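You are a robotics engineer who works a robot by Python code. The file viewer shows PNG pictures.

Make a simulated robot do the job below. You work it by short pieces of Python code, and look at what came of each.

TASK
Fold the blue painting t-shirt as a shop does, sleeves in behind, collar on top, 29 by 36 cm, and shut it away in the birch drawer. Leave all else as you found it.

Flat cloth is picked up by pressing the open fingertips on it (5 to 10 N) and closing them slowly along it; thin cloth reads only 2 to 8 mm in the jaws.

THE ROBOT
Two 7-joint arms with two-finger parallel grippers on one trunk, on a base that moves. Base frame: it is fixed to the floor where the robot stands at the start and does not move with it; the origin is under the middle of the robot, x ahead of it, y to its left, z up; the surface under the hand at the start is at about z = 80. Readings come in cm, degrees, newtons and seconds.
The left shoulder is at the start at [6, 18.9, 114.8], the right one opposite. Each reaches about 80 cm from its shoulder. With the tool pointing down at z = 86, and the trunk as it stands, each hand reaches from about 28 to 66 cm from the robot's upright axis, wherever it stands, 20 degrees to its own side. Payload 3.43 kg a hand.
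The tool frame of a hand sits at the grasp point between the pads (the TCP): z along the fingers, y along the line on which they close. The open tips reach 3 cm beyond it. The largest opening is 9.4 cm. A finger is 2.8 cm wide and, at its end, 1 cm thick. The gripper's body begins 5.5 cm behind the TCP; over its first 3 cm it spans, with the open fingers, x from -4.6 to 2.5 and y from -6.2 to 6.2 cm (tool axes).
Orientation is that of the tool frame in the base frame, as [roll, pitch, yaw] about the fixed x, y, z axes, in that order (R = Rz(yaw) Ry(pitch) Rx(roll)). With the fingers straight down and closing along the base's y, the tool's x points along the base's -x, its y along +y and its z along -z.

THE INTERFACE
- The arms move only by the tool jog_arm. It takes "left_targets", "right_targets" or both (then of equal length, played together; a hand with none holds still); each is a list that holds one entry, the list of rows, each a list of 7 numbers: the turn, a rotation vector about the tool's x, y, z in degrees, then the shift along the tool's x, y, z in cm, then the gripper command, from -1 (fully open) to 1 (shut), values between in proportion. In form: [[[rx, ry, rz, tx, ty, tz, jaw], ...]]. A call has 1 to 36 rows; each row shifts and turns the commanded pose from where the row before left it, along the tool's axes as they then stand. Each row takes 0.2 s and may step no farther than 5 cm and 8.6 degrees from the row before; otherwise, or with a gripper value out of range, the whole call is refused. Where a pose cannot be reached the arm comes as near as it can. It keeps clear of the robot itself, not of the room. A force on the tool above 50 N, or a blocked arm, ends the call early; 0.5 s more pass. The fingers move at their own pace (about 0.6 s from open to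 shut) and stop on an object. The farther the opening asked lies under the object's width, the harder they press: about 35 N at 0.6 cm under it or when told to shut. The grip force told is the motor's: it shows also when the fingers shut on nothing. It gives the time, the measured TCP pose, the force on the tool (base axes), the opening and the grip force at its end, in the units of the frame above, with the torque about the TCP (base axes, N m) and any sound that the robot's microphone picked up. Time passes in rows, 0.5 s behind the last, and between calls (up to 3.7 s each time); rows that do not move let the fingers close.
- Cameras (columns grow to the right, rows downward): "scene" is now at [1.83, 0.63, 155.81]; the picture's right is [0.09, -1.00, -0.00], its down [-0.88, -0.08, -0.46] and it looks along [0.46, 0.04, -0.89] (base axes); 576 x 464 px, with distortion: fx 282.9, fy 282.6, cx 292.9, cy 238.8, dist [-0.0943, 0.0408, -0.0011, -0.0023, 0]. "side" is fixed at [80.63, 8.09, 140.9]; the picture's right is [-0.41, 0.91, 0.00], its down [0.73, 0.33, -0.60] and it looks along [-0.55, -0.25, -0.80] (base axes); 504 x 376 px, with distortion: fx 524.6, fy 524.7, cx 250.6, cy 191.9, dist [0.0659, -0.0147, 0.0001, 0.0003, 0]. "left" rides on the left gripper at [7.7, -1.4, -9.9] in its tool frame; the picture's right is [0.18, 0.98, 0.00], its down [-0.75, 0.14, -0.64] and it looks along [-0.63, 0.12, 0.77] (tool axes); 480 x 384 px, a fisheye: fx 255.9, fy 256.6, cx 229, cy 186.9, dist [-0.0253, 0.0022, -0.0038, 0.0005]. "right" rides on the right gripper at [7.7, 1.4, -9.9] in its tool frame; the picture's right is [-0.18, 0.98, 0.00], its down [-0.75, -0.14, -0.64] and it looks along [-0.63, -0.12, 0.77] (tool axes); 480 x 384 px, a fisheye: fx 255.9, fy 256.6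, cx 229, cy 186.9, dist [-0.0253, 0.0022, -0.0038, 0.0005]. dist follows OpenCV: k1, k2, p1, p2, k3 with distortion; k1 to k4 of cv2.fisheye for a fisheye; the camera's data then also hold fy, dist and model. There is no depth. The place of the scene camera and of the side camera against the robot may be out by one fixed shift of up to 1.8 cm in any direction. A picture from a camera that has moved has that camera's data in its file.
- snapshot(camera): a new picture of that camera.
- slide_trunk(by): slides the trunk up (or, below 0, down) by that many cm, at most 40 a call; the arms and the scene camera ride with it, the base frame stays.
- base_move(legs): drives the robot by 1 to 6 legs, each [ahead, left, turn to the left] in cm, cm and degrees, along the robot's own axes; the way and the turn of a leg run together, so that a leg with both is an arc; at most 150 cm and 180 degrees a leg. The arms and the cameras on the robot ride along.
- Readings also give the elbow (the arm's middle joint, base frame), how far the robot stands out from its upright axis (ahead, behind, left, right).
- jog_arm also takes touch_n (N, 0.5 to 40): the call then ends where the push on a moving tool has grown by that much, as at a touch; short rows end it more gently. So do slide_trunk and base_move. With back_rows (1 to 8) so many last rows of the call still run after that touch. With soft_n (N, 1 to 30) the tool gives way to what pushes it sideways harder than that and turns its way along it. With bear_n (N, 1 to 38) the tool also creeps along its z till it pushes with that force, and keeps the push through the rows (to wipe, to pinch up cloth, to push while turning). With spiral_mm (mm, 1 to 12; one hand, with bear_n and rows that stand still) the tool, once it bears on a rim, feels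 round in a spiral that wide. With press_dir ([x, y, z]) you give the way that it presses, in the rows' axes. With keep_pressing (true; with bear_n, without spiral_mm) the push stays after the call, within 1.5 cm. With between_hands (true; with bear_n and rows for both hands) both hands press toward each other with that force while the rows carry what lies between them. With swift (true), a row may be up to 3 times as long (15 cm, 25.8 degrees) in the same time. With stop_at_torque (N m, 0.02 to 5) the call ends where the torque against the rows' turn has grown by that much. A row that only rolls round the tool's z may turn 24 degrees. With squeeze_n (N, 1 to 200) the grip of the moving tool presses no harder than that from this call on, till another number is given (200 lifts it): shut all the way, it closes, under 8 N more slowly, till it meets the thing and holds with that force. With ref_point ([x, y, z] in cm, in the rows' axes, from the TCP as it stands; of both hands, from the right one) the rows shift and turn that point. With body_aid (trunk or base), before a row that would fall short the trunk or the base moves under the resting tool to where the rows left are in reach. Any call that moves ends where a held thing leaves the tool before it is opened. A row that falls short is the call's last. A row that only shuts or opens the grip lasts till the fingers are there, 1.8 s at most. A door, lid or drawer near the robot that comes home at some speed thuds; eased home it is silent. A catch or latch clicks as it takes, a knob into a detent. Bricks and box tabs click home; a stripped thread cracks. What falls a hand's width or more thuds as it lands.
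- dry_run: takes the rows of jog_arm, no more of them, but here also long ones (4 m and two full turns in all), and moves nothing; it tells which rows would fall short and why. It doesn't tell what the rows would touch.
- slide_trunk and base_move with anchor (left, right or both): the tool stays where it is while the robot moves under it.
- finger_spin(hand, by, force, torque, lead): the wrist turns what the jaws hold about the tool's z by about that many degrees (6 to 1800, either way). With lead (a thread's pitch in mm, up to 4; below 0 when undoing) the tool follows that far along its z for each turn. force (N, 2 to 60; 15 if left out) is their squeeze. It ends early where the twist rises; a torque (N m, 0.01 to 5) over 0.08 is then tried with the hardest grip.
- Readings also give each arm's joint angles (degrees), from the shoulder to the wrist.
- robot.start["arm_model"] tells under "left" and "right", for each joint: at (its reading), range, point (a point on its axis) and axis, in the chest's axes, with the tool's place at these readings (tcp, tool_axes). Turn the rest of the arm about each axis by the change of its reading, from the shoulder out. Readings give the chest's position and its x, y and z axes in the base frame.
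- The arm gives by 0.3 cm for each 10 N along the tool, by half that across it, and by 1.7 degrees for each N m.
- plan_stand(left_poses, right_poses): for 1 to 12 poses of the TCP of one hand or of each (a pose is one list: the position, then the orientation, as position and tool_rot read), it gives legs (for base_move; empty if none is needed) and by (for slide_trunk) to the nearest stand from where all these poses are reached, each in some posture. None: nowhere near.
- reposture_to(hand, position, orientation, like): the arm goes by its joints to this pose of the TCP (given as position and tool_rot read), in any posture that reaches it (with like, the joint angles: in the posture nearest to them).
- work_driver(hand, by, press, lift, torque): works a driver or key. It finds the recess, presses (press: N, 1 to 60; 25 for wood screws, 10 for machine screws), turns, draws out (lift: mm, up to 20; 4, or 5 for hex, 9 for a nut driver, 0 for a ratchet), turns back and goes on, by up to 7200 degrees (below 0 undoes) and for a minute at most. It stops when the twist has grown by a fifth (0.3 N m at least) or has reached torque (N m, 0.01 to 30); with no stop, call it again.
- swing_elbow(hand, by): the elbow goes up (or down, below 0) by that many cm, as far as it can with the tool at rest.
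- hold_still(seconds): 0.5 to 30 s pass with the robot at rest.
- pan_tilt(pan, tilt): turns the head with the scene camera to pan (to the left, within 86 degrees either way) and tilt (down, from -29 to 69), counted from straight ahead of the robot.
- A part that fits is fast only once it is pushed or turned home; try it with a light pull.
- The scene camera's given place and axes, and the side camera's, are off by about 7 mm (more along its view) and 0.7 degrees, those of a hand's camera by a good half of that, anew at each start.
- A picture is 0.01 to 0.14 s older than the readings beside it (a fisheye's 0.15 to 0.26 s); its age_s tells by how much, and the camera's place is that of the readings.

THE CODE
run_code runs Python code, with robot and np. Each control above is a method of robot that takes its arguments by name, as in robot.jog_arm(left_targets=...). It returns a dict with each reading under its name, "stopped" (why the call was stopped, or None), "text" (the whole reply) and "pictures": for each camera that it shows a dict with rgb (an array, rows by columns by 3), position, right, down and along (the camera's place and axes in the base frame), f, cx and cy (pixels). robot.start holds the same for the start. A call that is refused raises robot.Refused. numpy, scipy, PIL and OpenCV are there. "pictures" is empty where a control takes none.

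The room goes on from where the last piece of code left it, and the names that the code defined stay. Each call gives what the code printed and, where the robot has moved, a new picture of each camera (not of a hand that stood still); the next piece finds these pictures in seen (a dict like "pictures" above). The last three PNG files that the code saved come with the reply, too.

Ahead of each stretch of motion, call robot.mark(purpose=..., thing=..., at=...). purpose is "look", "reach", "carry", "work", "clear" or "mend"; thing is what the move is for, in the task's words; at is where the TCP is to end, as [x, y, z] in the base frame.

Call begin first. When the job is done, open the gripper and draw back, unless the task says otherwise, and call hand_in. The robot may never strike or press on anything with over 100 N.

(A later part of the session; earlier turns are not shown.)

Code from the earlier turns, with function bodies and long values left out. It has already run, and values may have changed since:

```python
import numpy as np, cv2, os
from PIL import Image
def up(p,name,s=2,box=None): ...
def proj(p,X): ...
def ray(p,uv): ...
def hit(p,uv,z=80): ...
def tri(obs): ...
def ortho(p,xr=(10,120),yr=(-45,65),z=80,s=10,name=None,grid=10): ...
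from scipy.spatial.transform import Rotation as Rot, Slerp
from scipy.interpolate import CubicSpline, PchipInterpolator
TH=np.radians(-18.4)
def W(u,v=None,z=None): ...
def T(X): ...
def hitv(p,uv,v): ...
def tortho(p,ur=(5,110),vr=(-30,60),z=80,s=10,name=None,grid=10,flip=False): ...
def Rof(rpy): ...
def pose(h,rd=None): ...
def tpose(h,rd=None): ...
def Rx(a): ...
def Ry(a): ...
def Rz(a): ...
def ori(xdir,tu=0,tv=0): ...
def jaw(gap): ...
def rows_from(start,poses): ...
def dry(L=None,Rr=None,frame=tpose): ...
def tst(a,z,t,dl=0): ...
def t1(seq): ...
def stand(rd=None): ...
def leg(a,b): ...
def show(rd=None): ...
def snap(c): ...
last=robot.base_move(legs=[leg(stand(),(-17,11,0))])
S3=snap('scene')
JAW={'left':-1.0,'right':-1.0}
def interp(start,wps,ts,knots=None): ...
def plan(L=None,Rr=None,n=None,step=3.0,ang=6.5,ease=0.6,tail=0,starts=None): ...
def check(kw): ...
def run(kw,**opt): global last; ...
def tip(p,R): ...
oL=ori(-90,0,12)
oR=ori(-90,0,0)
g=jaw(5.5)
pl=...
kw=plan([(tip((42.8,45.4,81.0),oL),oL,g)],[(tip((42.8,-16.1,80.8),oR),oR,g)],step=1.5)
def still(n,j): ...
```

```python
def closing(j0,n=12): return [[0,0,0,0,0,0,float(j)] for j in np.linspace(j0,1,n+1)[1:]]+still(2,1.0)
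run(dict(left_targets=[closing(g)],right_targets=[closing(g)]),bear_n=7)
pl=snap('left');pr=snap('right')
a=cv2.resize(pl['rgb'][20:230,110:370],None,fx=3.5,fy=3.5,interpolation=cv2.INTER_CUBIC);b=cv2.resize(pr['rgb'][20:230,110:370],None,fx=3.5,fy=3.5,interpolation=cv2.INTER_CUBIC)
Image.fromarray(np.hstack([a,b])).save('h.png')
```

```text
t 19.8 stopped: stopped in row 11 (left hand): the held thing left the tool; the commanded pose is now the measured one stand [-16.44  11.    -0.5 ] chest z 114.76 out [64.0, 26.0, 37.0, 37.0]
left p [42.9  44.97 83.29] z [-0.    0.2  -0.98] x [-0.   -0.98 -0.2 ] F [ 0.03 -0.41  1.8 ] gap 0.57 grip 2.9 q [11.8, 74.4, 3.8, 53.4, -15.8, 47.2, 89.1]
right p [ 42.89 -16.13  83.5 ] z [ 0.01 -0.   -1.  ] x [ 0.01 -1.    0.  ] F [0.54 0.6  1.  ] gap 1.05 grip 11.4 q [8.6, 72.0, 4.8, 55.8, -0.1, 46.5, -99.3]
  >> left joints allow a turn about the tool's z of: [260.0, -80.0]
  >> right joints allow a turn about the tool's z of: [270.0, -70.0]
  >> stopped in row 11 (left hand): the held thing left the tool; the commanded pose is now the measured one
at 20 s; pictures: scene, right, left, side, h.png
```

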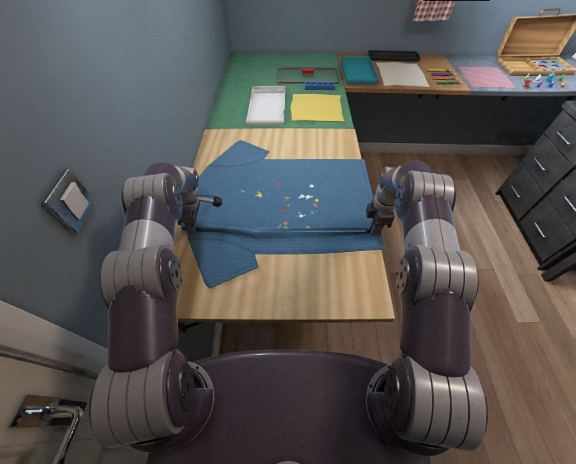

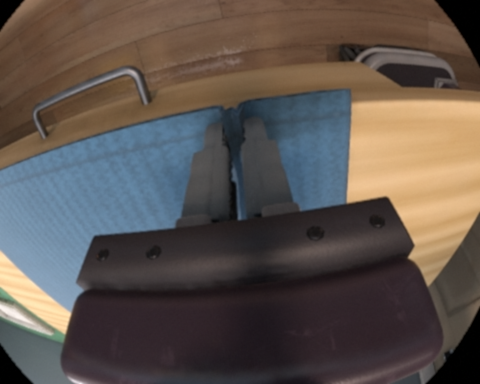

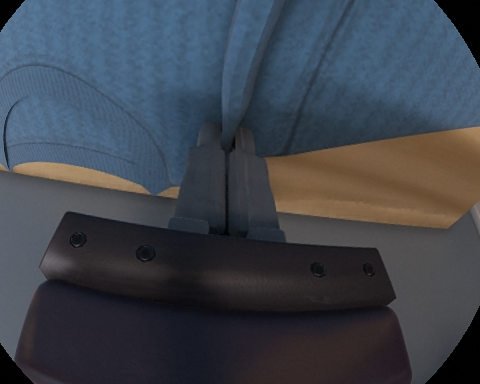

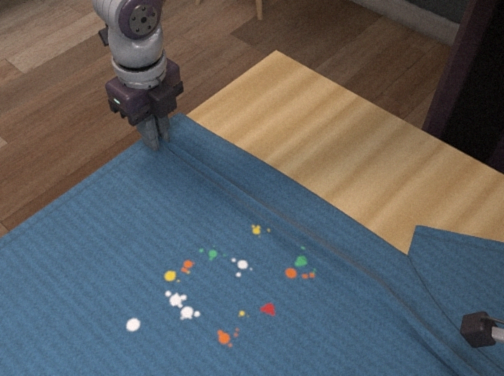

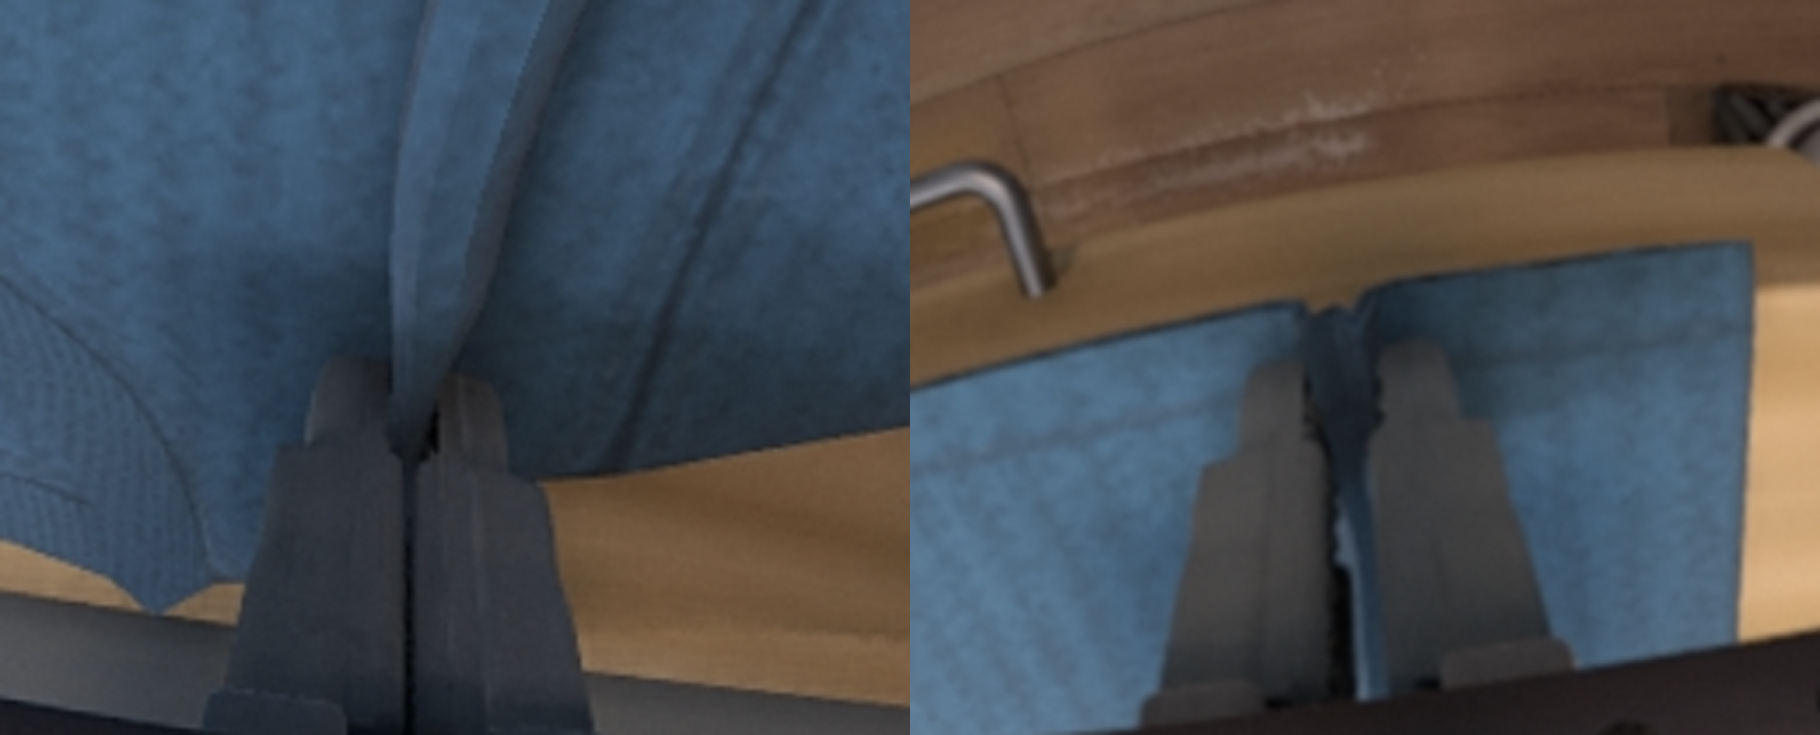

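```python
run(dict(left_targets=[still(3,1.0)],right_targets=[still(3,1.0)]))
def hands(box=(110,20,370,230),s=3.5,name='h.png'):
    global pl,pr
    pl=snap('left');pr=snap('right')
    ims=[cv2.resize(p['rgb'][box[1]:box[3],box[0]:box[2]],None,fx=s,fy=s,interpolation=cv2.INTER_CUBIC) for p in(pl,pr)]
    Image.fromarray(np.hstack(ims)).save(name)
hands()
S=snap('scene');tortho(S,name='o1.png')
```

```text
t 20.6 stopped: None stand [-16.44  11.    -0.5 ] chest z 114.78 out [64.0, 26.0, 37.0, 37.0]
left p [42.91 44.96 83.27] z [-0.    0.2  -0.98] x [-0.   -0.98 -0.2 ] F [ 0.09 -0.6   2.4 ] gap 0.4 grip 34.9 q [11.8, 74.5, 3.7, 53.2, -15.7, 47.3, 88.9]
right p [ 42.91 -16.12  83.48] z [ 0.01 -0.   -1.  ] x [ 0.01 -1.    0.  ] F [-0.16  0.47  2.2 ] gap 0.9 grip 28.7 q [8.6, 72.2, 4.7, 55.6, -0.1, 46.7, -99.4]
  >> left joints allow a turn about the tool's z of: [260.0, -80.0]
  >> right joints allow a turn about the tool's z of: [270.0, -70.0]
at 21 s; pictures: scene, side, h.png, o1.png
```

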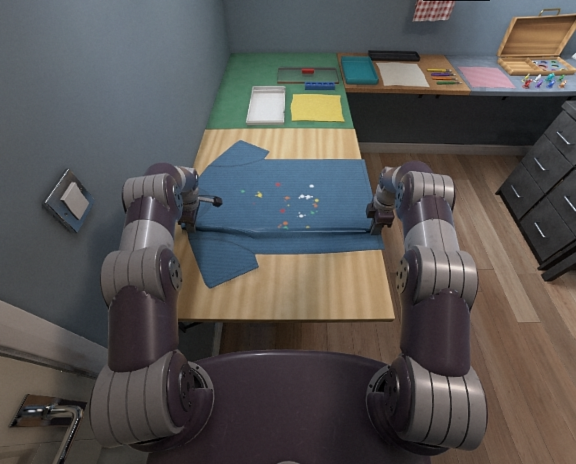

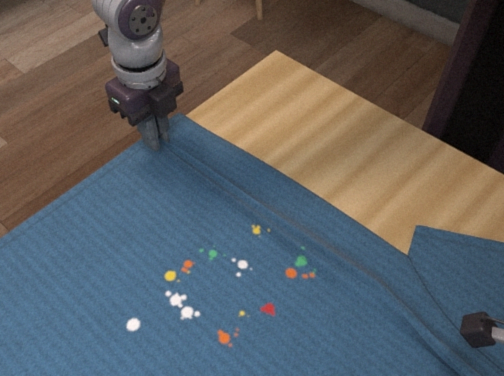

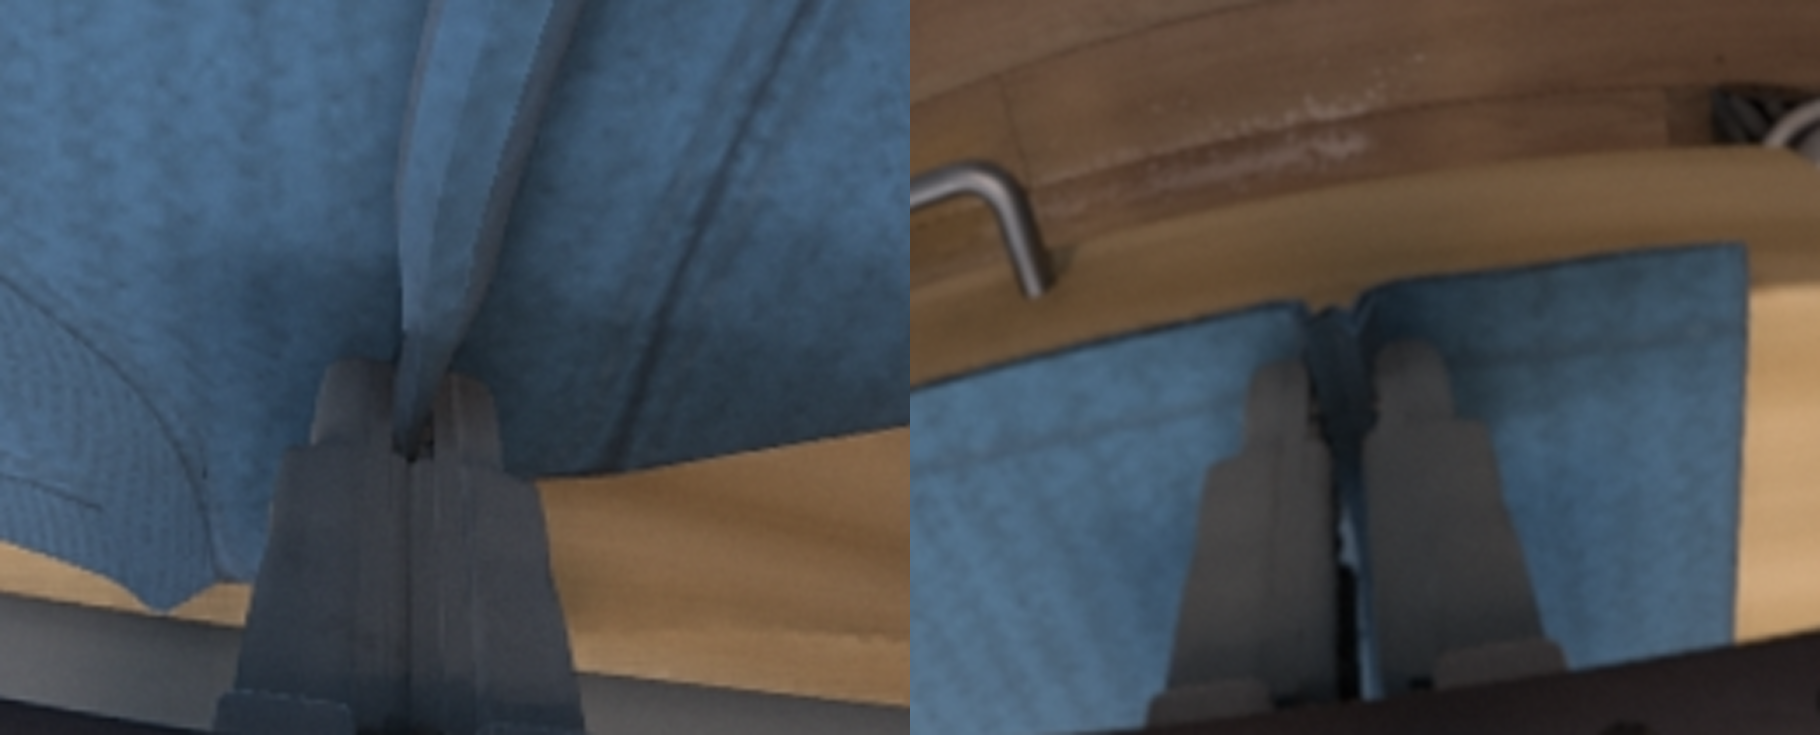

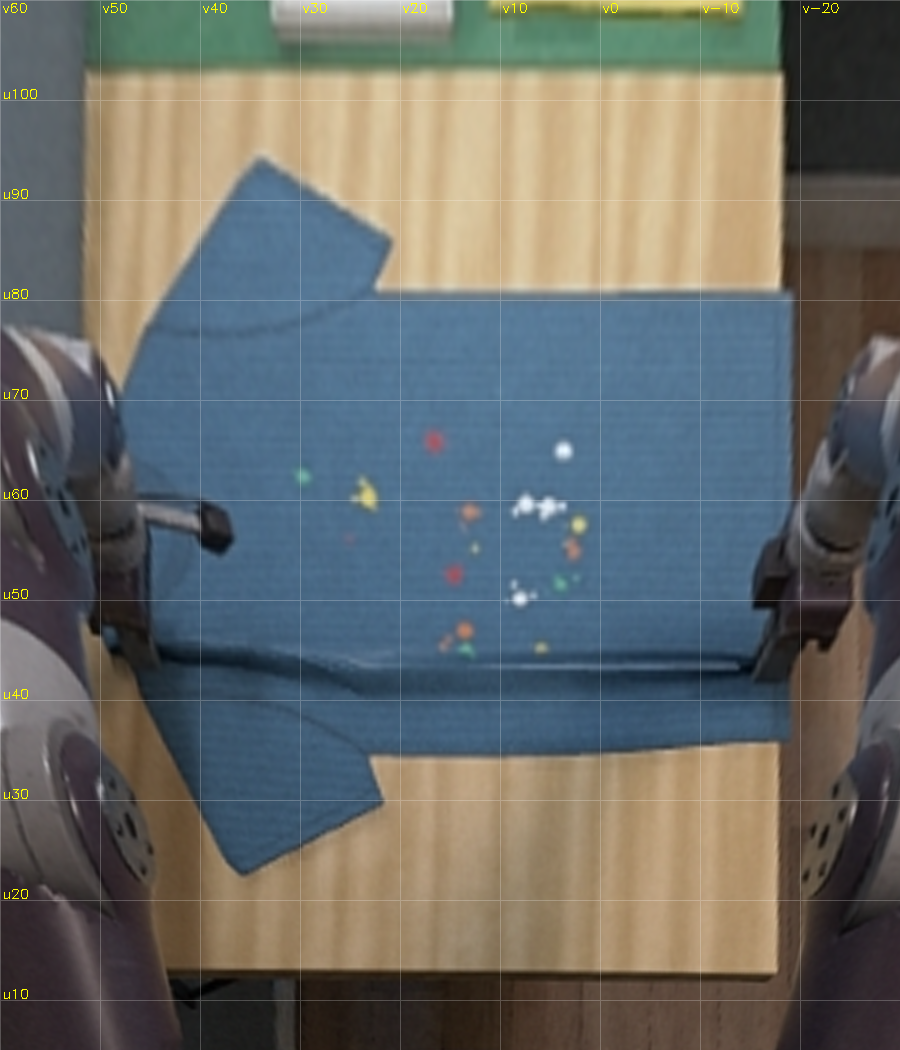

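```python
def both(u,z,t,vl=43.6,vr=-17.6,tv=12,j=1.0):
    return ((u,vl,z),ori(-90,t,tv),j),((u,vr,z),ori(-90,t,0),j)
def path2(seq,**k):
    s=[both(*q) for q in seq];return plan([a for a,b in s],[b for a,b in s],**k)
for top in [(17,136.5,48),(15,136.5,50),(13,136.5,50),(13,136.5,56),(11,136.5,55),(15,136.5,45)]:
    kw=path2([(40,92,3),(28,114,22),top])
    d=robot.dry_run(**kw);print(top,len(kw['left_targets'][0]),d['text'].replace('\n',' | ')[:500])
print(hitv(S3,[(41,205),(67,170),(92,203),(75,234)],51.7), hitv(S3,[(59,199),(71,182),(87,202),(77,220)],50))
```

```text
(17, 136.5, 48) 23 right hand would fall short: row 23 (row 23: joint 2, 6 at its end (1 is at the shoulder); short by 1.7 cm and 2.0 degrees; another posture of the arm reaches the last pose; with body_aid the robot looks for a place from which the rows are in reach)
(15, 136.5, 50) 24 right hand would fall short: row 23, 24 (row 23: joint 2, 6 at its end (1 is at the shoulder); short by 1.4 cm and 1.0 degrees; another posture of the arm reaches the last pose; with body_aid the robot looks for a place from which the rows are in reach)
(13, 136.5, 50) 24 left hand would fall short: row 23, 24 (row 23: joint 2, 3 at its end (1 is at the shoulder); short by 0.8 cm and 1.0 degrees; the last pose is in reach with the trunk moved by -5.0 cm; with body_aid the robot looks for a place from which the rows are in reach) | right hand would fall short: row 22, 23, 24 (row 22: joint 2, 6 at its end (1 is at the shoulder); short by 1.6 cm and 2.0 degrees; the last pose is in reach with the trunk moved by -5.0 cm; with body_aid the robot looks for a place fro
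(13, 136.5, 56) 24 left hand would fall short: row 22, 23, 24 (row 22: joint 2, 3 at its end (1 is at the shoulder); short by 1.0 cm and 1.0 degrees; the last pose is in reach with the trunk moved by -10.0 cm; with body_aid the robot looks for a place from which the rows are in reach) | right hand would fall short: row 22, 23, 24 (row 22: joint 2, 3, 6 at its end (1 is at the shoulder); short by 0.5 cm and 0.0 degrees; the last pose is in reach with the trunk moved by -10.0 cm; with body_aid the robot looks for a 
(11, 136.5, 55) 24 left hand would fall short: row 21, 22, 23, 24 (row 21: joint 2, 3 at its end (1 is at the shoulder); short by 0.8 cm and 1.0 degrees; the last pose is in reach with the trunk moved by -10.0 cm; with body_aid the robot looks for a place from which the rows are in reach) | right hand would fall short: row 21, 22, 23, 24 (row 21: joint 2, 3, 6 at its end (1 is at the shoulder); short by 0.7 cm and 1.0 degrees; the last pose is in reach with the trunk moved by -10.0 cm; with body_aid the robot look
(15, 136.5, 45) 24 right hand would fall short: row 22, 23, 24 (row 22: joint 2, 6 at its end (1 is at the shoulder); short by 1.4 cm and 1.0 degrees; another posture of the arm reaches the last pose; with body_aid the robot looks for a place from which the rows are in reach)
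[[ 16.73  51.7  123.95]
 [ 25.52  51.7  123.61]
 [ 24.96  51.7  115.29]
 [ 17.05  51.7  115.41]] [[ 18.59  50.   123.34]
 [ 22.85  50.   123.15]
 [ 22.61  50.   118.16]
 [ 18.18  50.   118.19]]
at 21 s; pictures: scene, side
```

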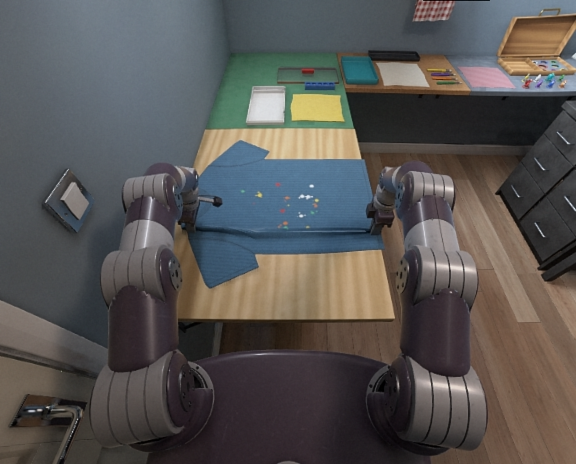

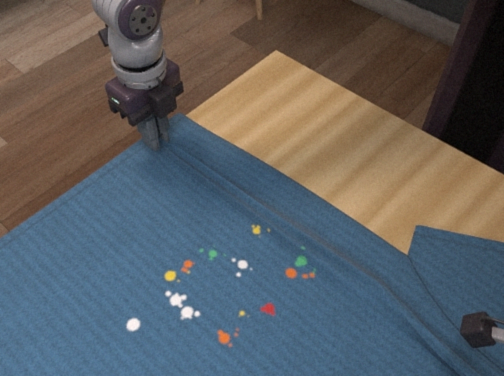

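```python
robot.mark(purpose="work",thing="blue painting t-shirt",at=list(map(float,W(16,43.6,136))))
kw=path2([(41.5,88,1,44.4,-16.8),(35,102,12)],step=2.5)
if check(kw): run(kw);hands((0,0,480,260),2)
```

```text
left_targets 10 max ang 1.9 step 2.7
right_targets 10 max ang 1.9 step 2.7
every row is in reach
t 23.0 stopped: None stand [-16.44  11.    -0.5 ] chest z 114.76 out [55.0, 26.0, 36.0, 39.0]
left p [ 34.96  43.59 101.96] z [ 0.2   0.21 -0.96] x [ 0.04 -0.98 -0.2 ] F [ 0.66 -0.73 -0.2 ] gap 0.38 grip 35.2 q [13.0, 27.8, 13.4, 94.2, -17.8, 31.4, 92.8]
right p [ 35.   -17.59 101.94] z [ 0.21  0.   -0.98] x [ 0. -1. -0.] F [-0.13  1.33 -0.8 ] gap 0.86 grip 28.1 q [13.2, 28.1, 12.7, 93.5, 5.2, 34.0, -107.6]
  >> left joints allow a turn about the tool's z of: [260.0, -80.0]
  >> right joints allow a turn about the tool's z of: [280.0, -60.0]
at 24 s; pictures: scene, right, left, side, h.png
```

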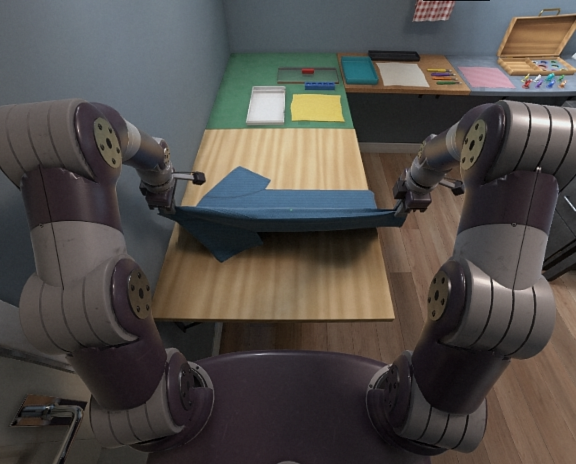

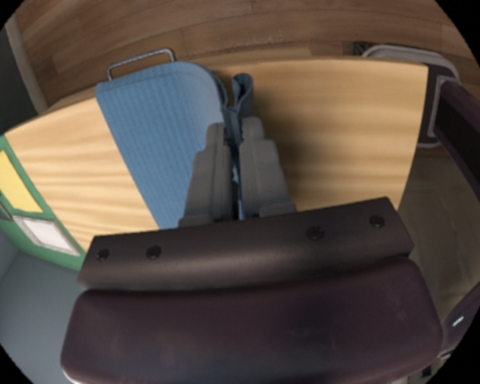

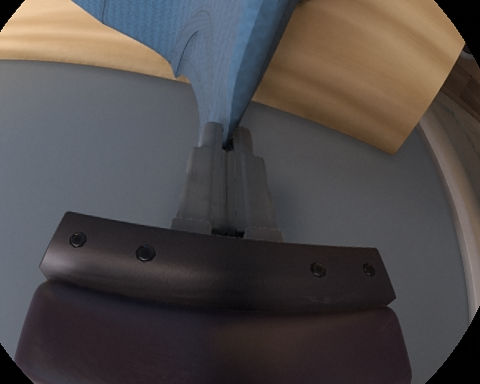

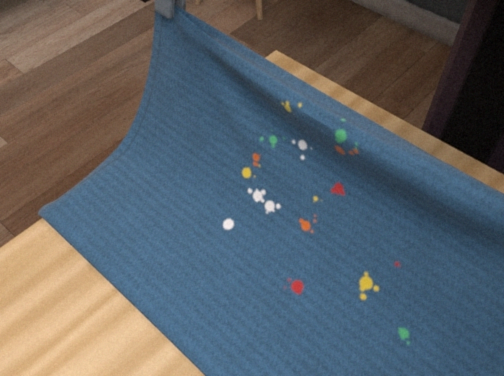

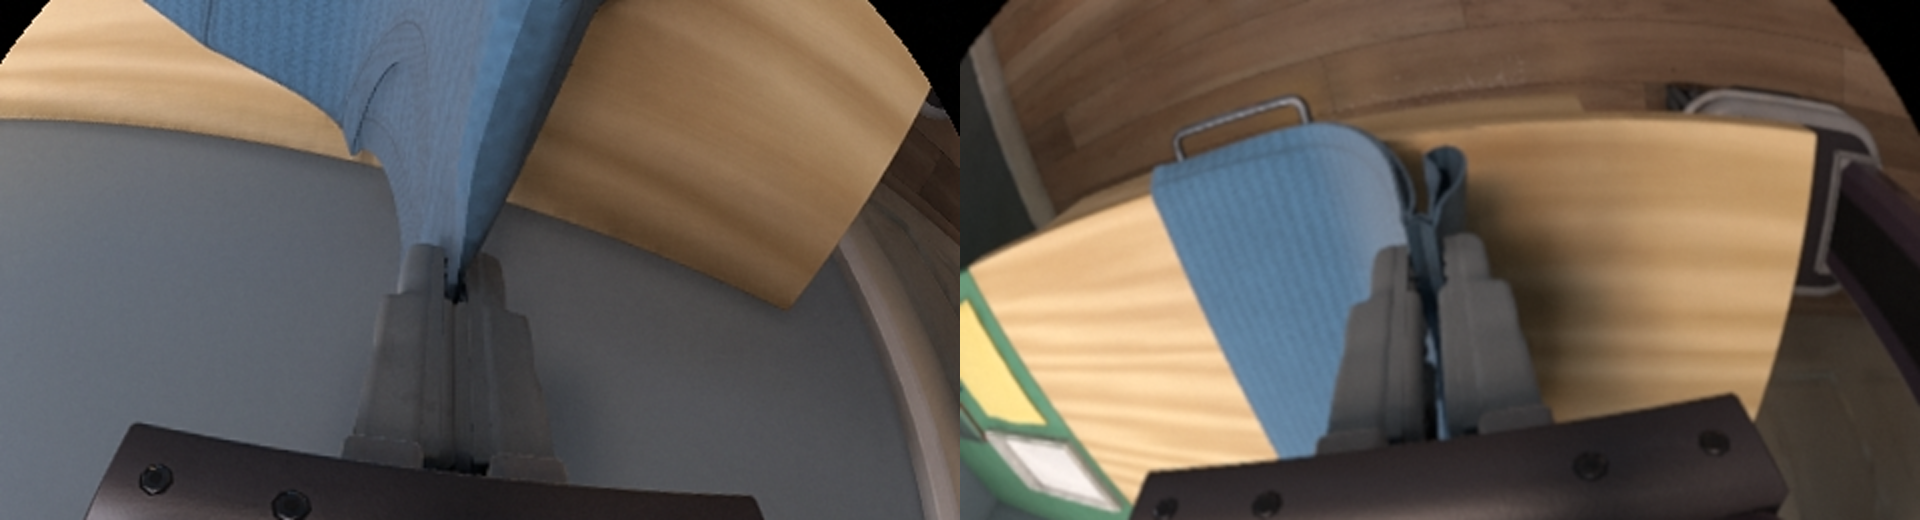

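```python
up(pr,'r.png',9,(170,45,290,155));up(pl,'l.png',6,(130,0,320,170));up(snap('scene'),'s.png',5,(140,140,440,300))
```

```text
at 24 s; pictures: r.png, l.png, s.png
```

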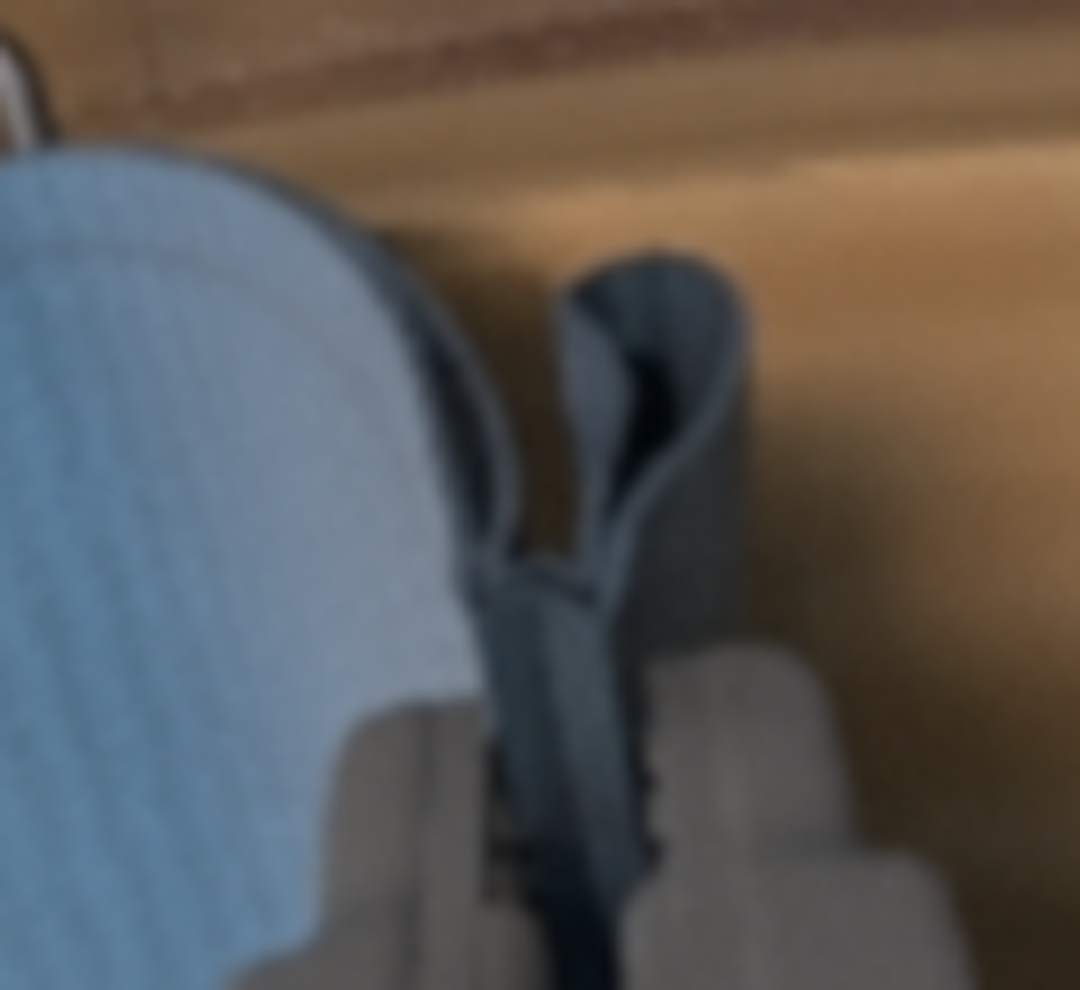

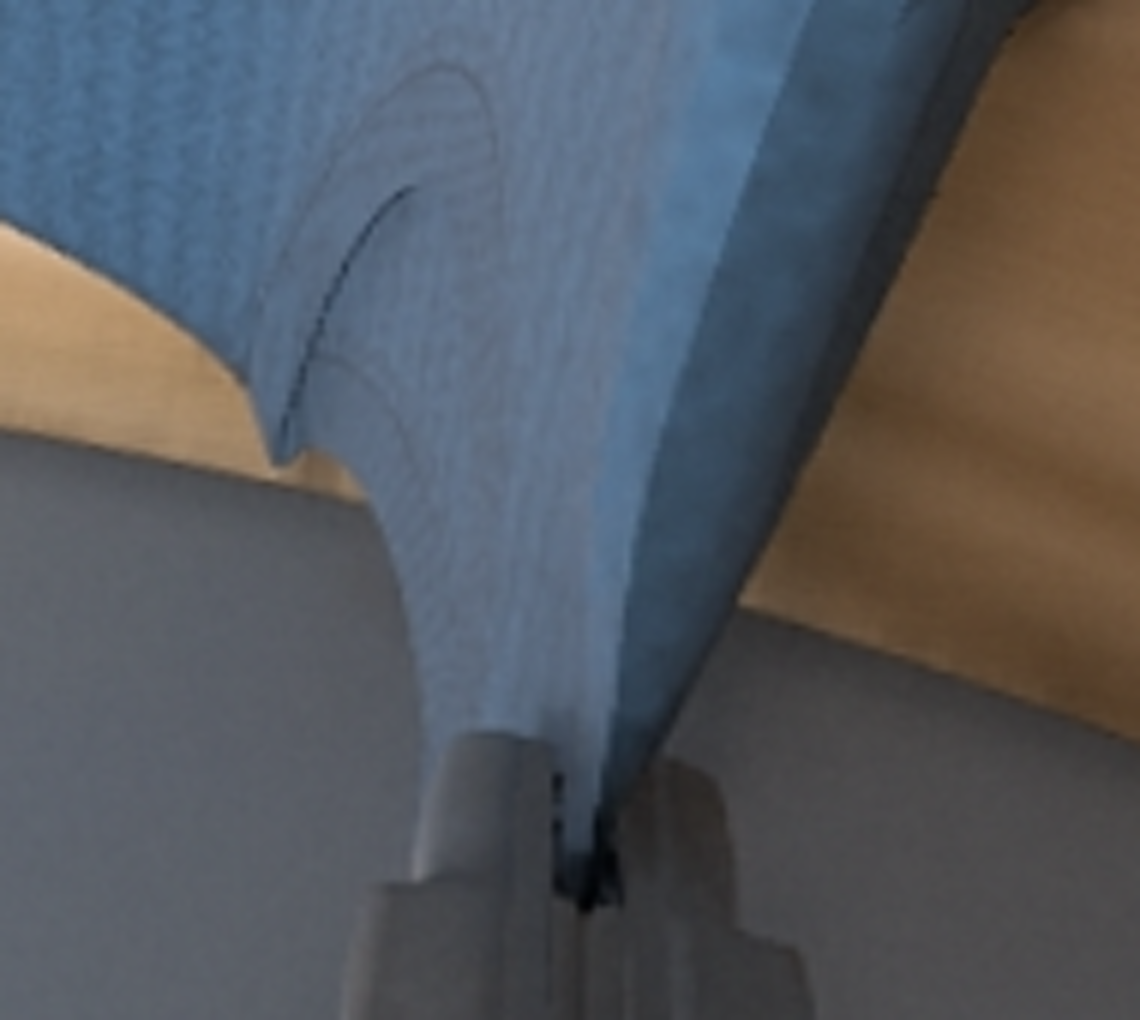

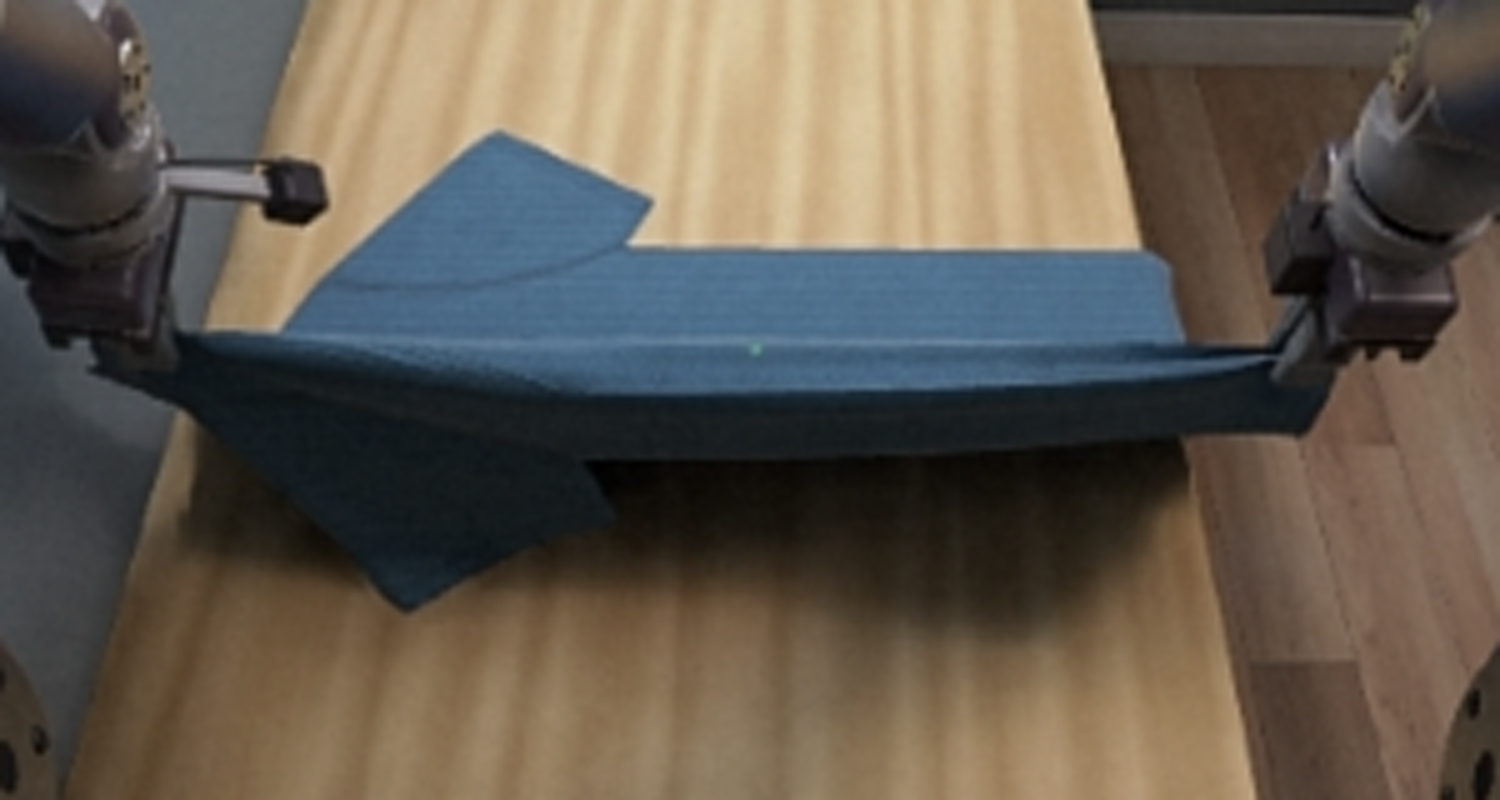

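```python
kw=path2([(26,118,29,43.7,-17.9),(16,136,54,43.7,-17.9)],step=2.3)
if check(kw): run(kw);hands((0,0,480,300),2)
```

```text
left_targets 20 max ang 3.2 step 2.6
right_targets 20 max ang 3.2 step 2.6
right hand would fall short: row 20 (row 20: joint 2, 6 at its end (1 is at the shoulder); short by 0.6 cm and 1.0 degrees; another posture of the arm reaches the last pose; with body_aid the robot looks for a place from which the rows are in reach)
at 24 s; pictures: scene, side
```

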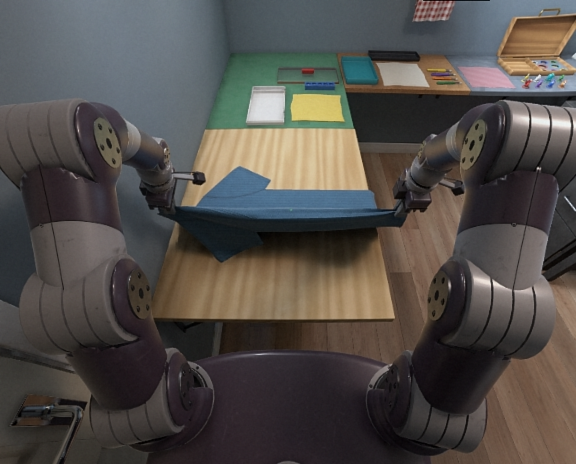

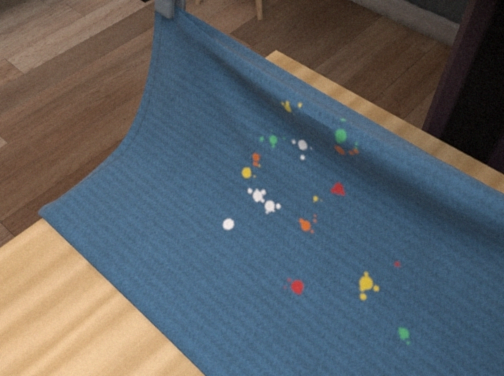

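```python
for top in [(17,135.5,54),(17.5,135.5,56),(18,135.5,54)]:
    kw=path2([(26.5,118,29,43.7,-17.9),(*top,43.7,-17.9)],step=2.3)
    if check(kw):
        run(kw);hands((0,0,480,300),2);break
```

```text
left_targets 20 max ang 3.2 step 2.6
right_targets 20 max ang 3.2 step 2.6
every row is in reach
t 28.9 stopped: None stand [-16.44  11.    -0.5 ] chest z 115.07 out [37.0, 26.0, 36.0, 39.0]
left p [ 16.92  43.79 135.44] z [ 0.79  0.21 -0.57] x [ 0.17 -0.98 -0.13] F [ 0.22 -0.98 -0.4 ] gap 0.38 grip 35.2 q [41.0, -18.3, -22.1, 132.0, 33.1, 41.2, 39.3]
right p [ 16.94 -17.76 135.45] z [ 0.81 -0.   -0.59] x [ 0.   -1.    0.01] F [-0.54  1.93  0.1 ] gap 0.73 grip 23.0 q [42.2, -18.8, -19.8, 130.0, 43.6, 52.3, -148.8]
  >> left joints allow a turn about the tool's z of: [210.0, -130.0]
  >> right joints allow a turn about the tool's z of: [320.0, -20.0]
at 30 s; pictures: scene, right, left, side, h.png
```

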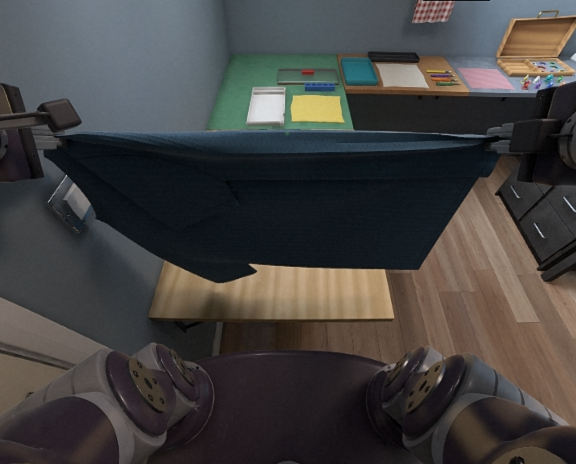

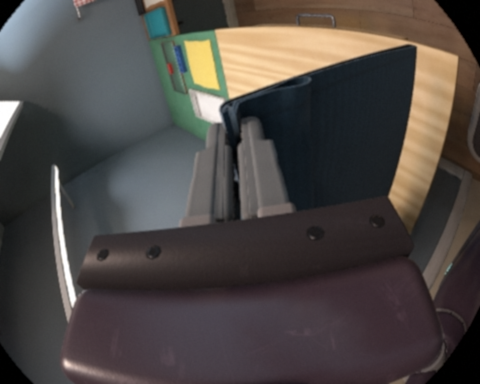

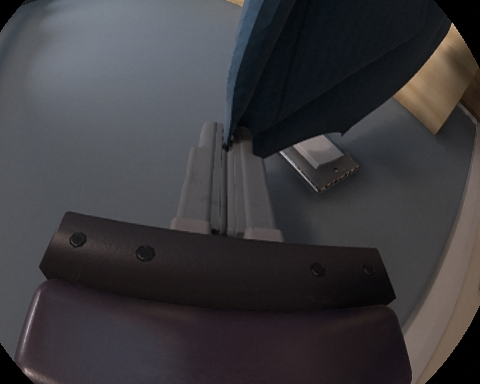

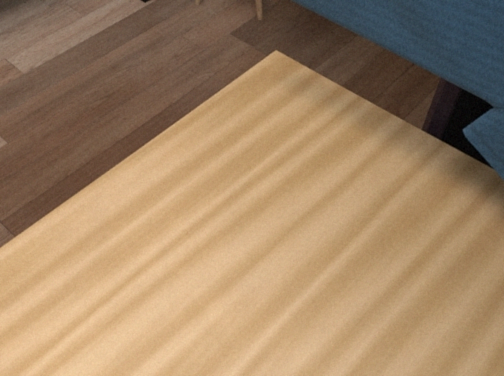

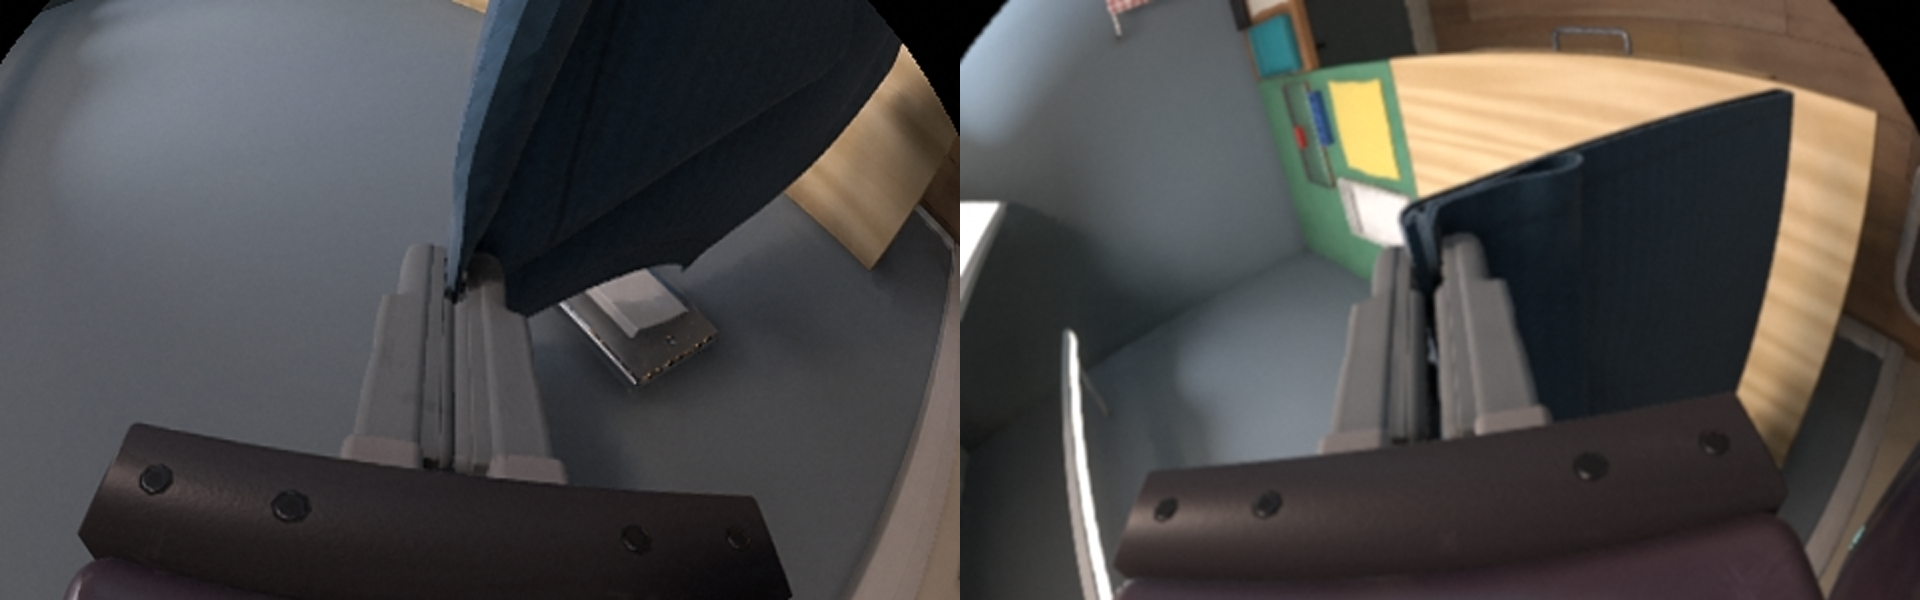

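```python
S=snap('scene');D=snap('side')
def bright(im,g=0.55): return (255*(im/255.)**g).astype(np.uint8)
up(bright(S['rgb']),'s.png',3.5,(30,110,520,330))
X,e=tri([(S,(256.5,271)),(D,(463,130))]);print(T(X),e)
X,e=tri([(S,(419,269)),(pr,(415.5,46))]);print(T(X),e)
def hitu(p,uv,u):
    d=T(ray(p,uv));o=T(p['position']);t=(u-o[0])/d[:,0];return o+d*t[:,None]
for u in(19,20,21): print(u,hitu(S,[(221,282),(256.5,271),(419,269),(250,264)],u))
```

```text
[21.48 20.84 92.2 ] [array([-1.6,  0.3]), array([-3.4, -1.1])]
[ 19.16 -20.1   97.01] [array([-0.2, -0.3]), array([ 0.5, -0.1])]
19 [[ 19.    29.63  91.  ]
 [ 19.    19.76  96.93]
 [ 19.   -20.06  97.14]
 [ 19.    20.9  100.32]]
20 [[ 20.    30.2   88.98]
 [ 20.    20.02  95.09]
 [ 20.   -21.01  95.31]
 [ 20.    21.2   98.59]]
21 [[ 21.    30.76  86.96]
 [ 21.    20.28  93.25]
 [ 21.   -21.96  93.48]
 [ 21.    21.5   96.85]]
at 30 s; pictures: s.png
```

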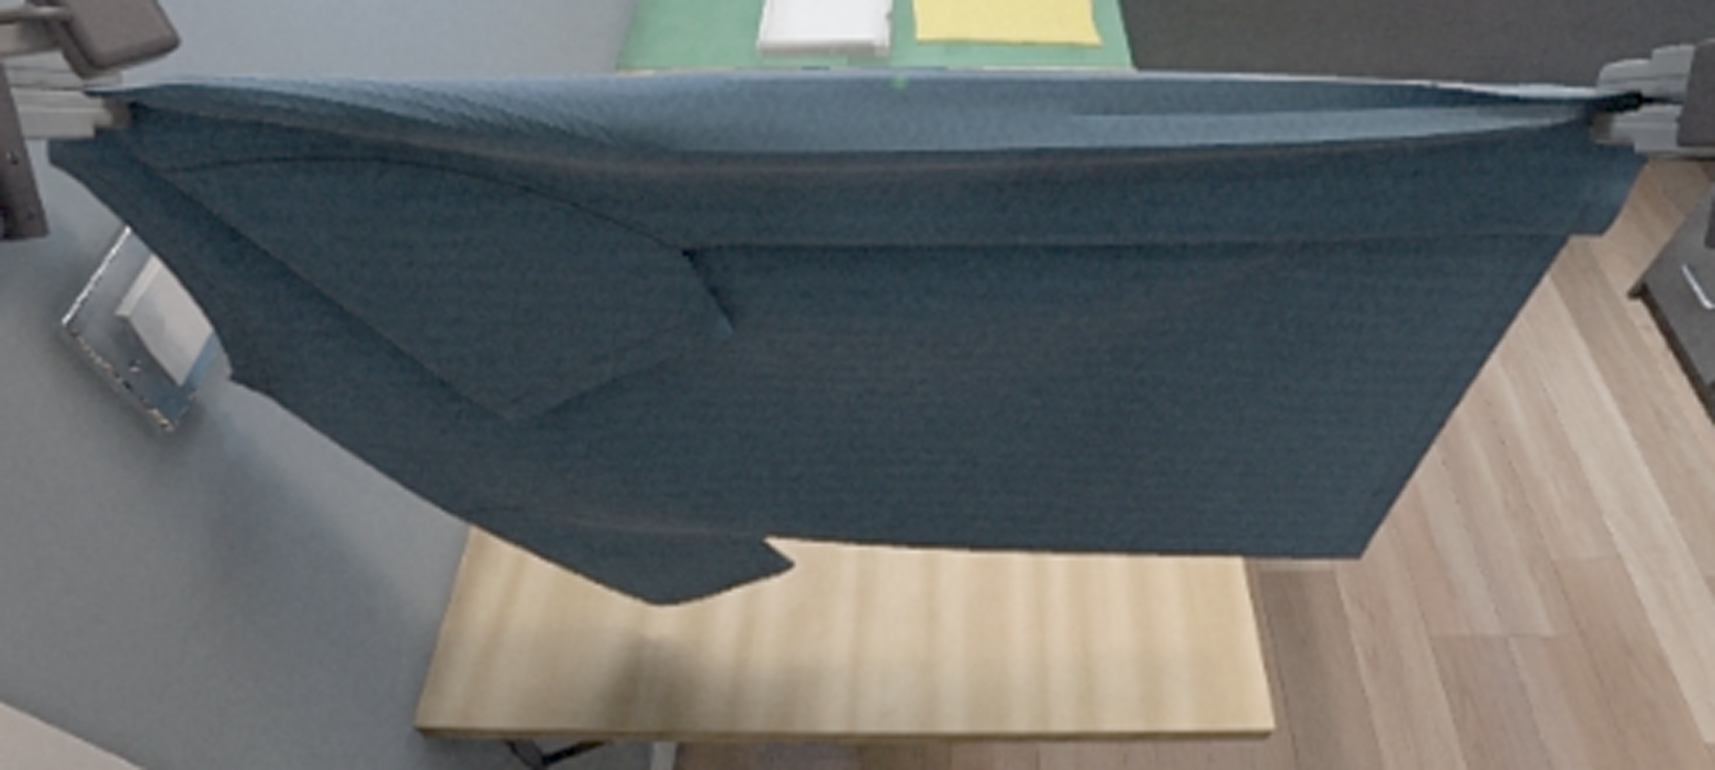

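```python
robot.mark(purpose="work",thing="blue painting t-shirt",at=list(map(float,W(72.5,43.7,84.4))))
VL,VR=43.6,-18.0
kw=path2([(17.8,131.2,51,VL,VR),(24,129.5,47,VL,VR),(47,108,26,VL,VR)],step=1.8)
if check(kw):
    run(kw);hands((0,0,480,300),2)
    S=snap('scene');up(bright(S['rgb']),'s.png',4,(110,130,470,340))
```

```text
left_targets 27 max ang 1.4 step 2.1
right_targets 27 max ang 1.4 step 2.1
every row is in reach
t 36.3 stopped: None stand [-16.44  11.    -0.5 ] chest z 115.08 out [66.0, 26.0, 36.0, 39.0]
left p [ 47.01  43.43 108.03] z [ 0.43  0.21 -0.88] x [ 0.09 -0.98 -0.18] F [ 0.06 -0.82 -0.3 ] gap 0.38 grip 35.4 q [11.1, 46.0, -8.6, 82.4, -12.8, 32.8, 91.3]
right p [ 47.1  -18.06 108.  ] z [ 0.44  0.01 -0.9 ] x [-0.   -1.   -0.01] F [-0.51  1.2  -0.2 ] gap 0.69 grip 21.3 q [11.9, 46.1, -7.9, 80.4, 9.8, 36.0, -108.5]
  >> left joints allow a turn about the tool's z of: [260.0, -80.0]
  >> right joints allow a turn about the tool's z of: [280.0, -60.0]
at 37 s; pictures: scene, right, left, side, h.png, s.png
```

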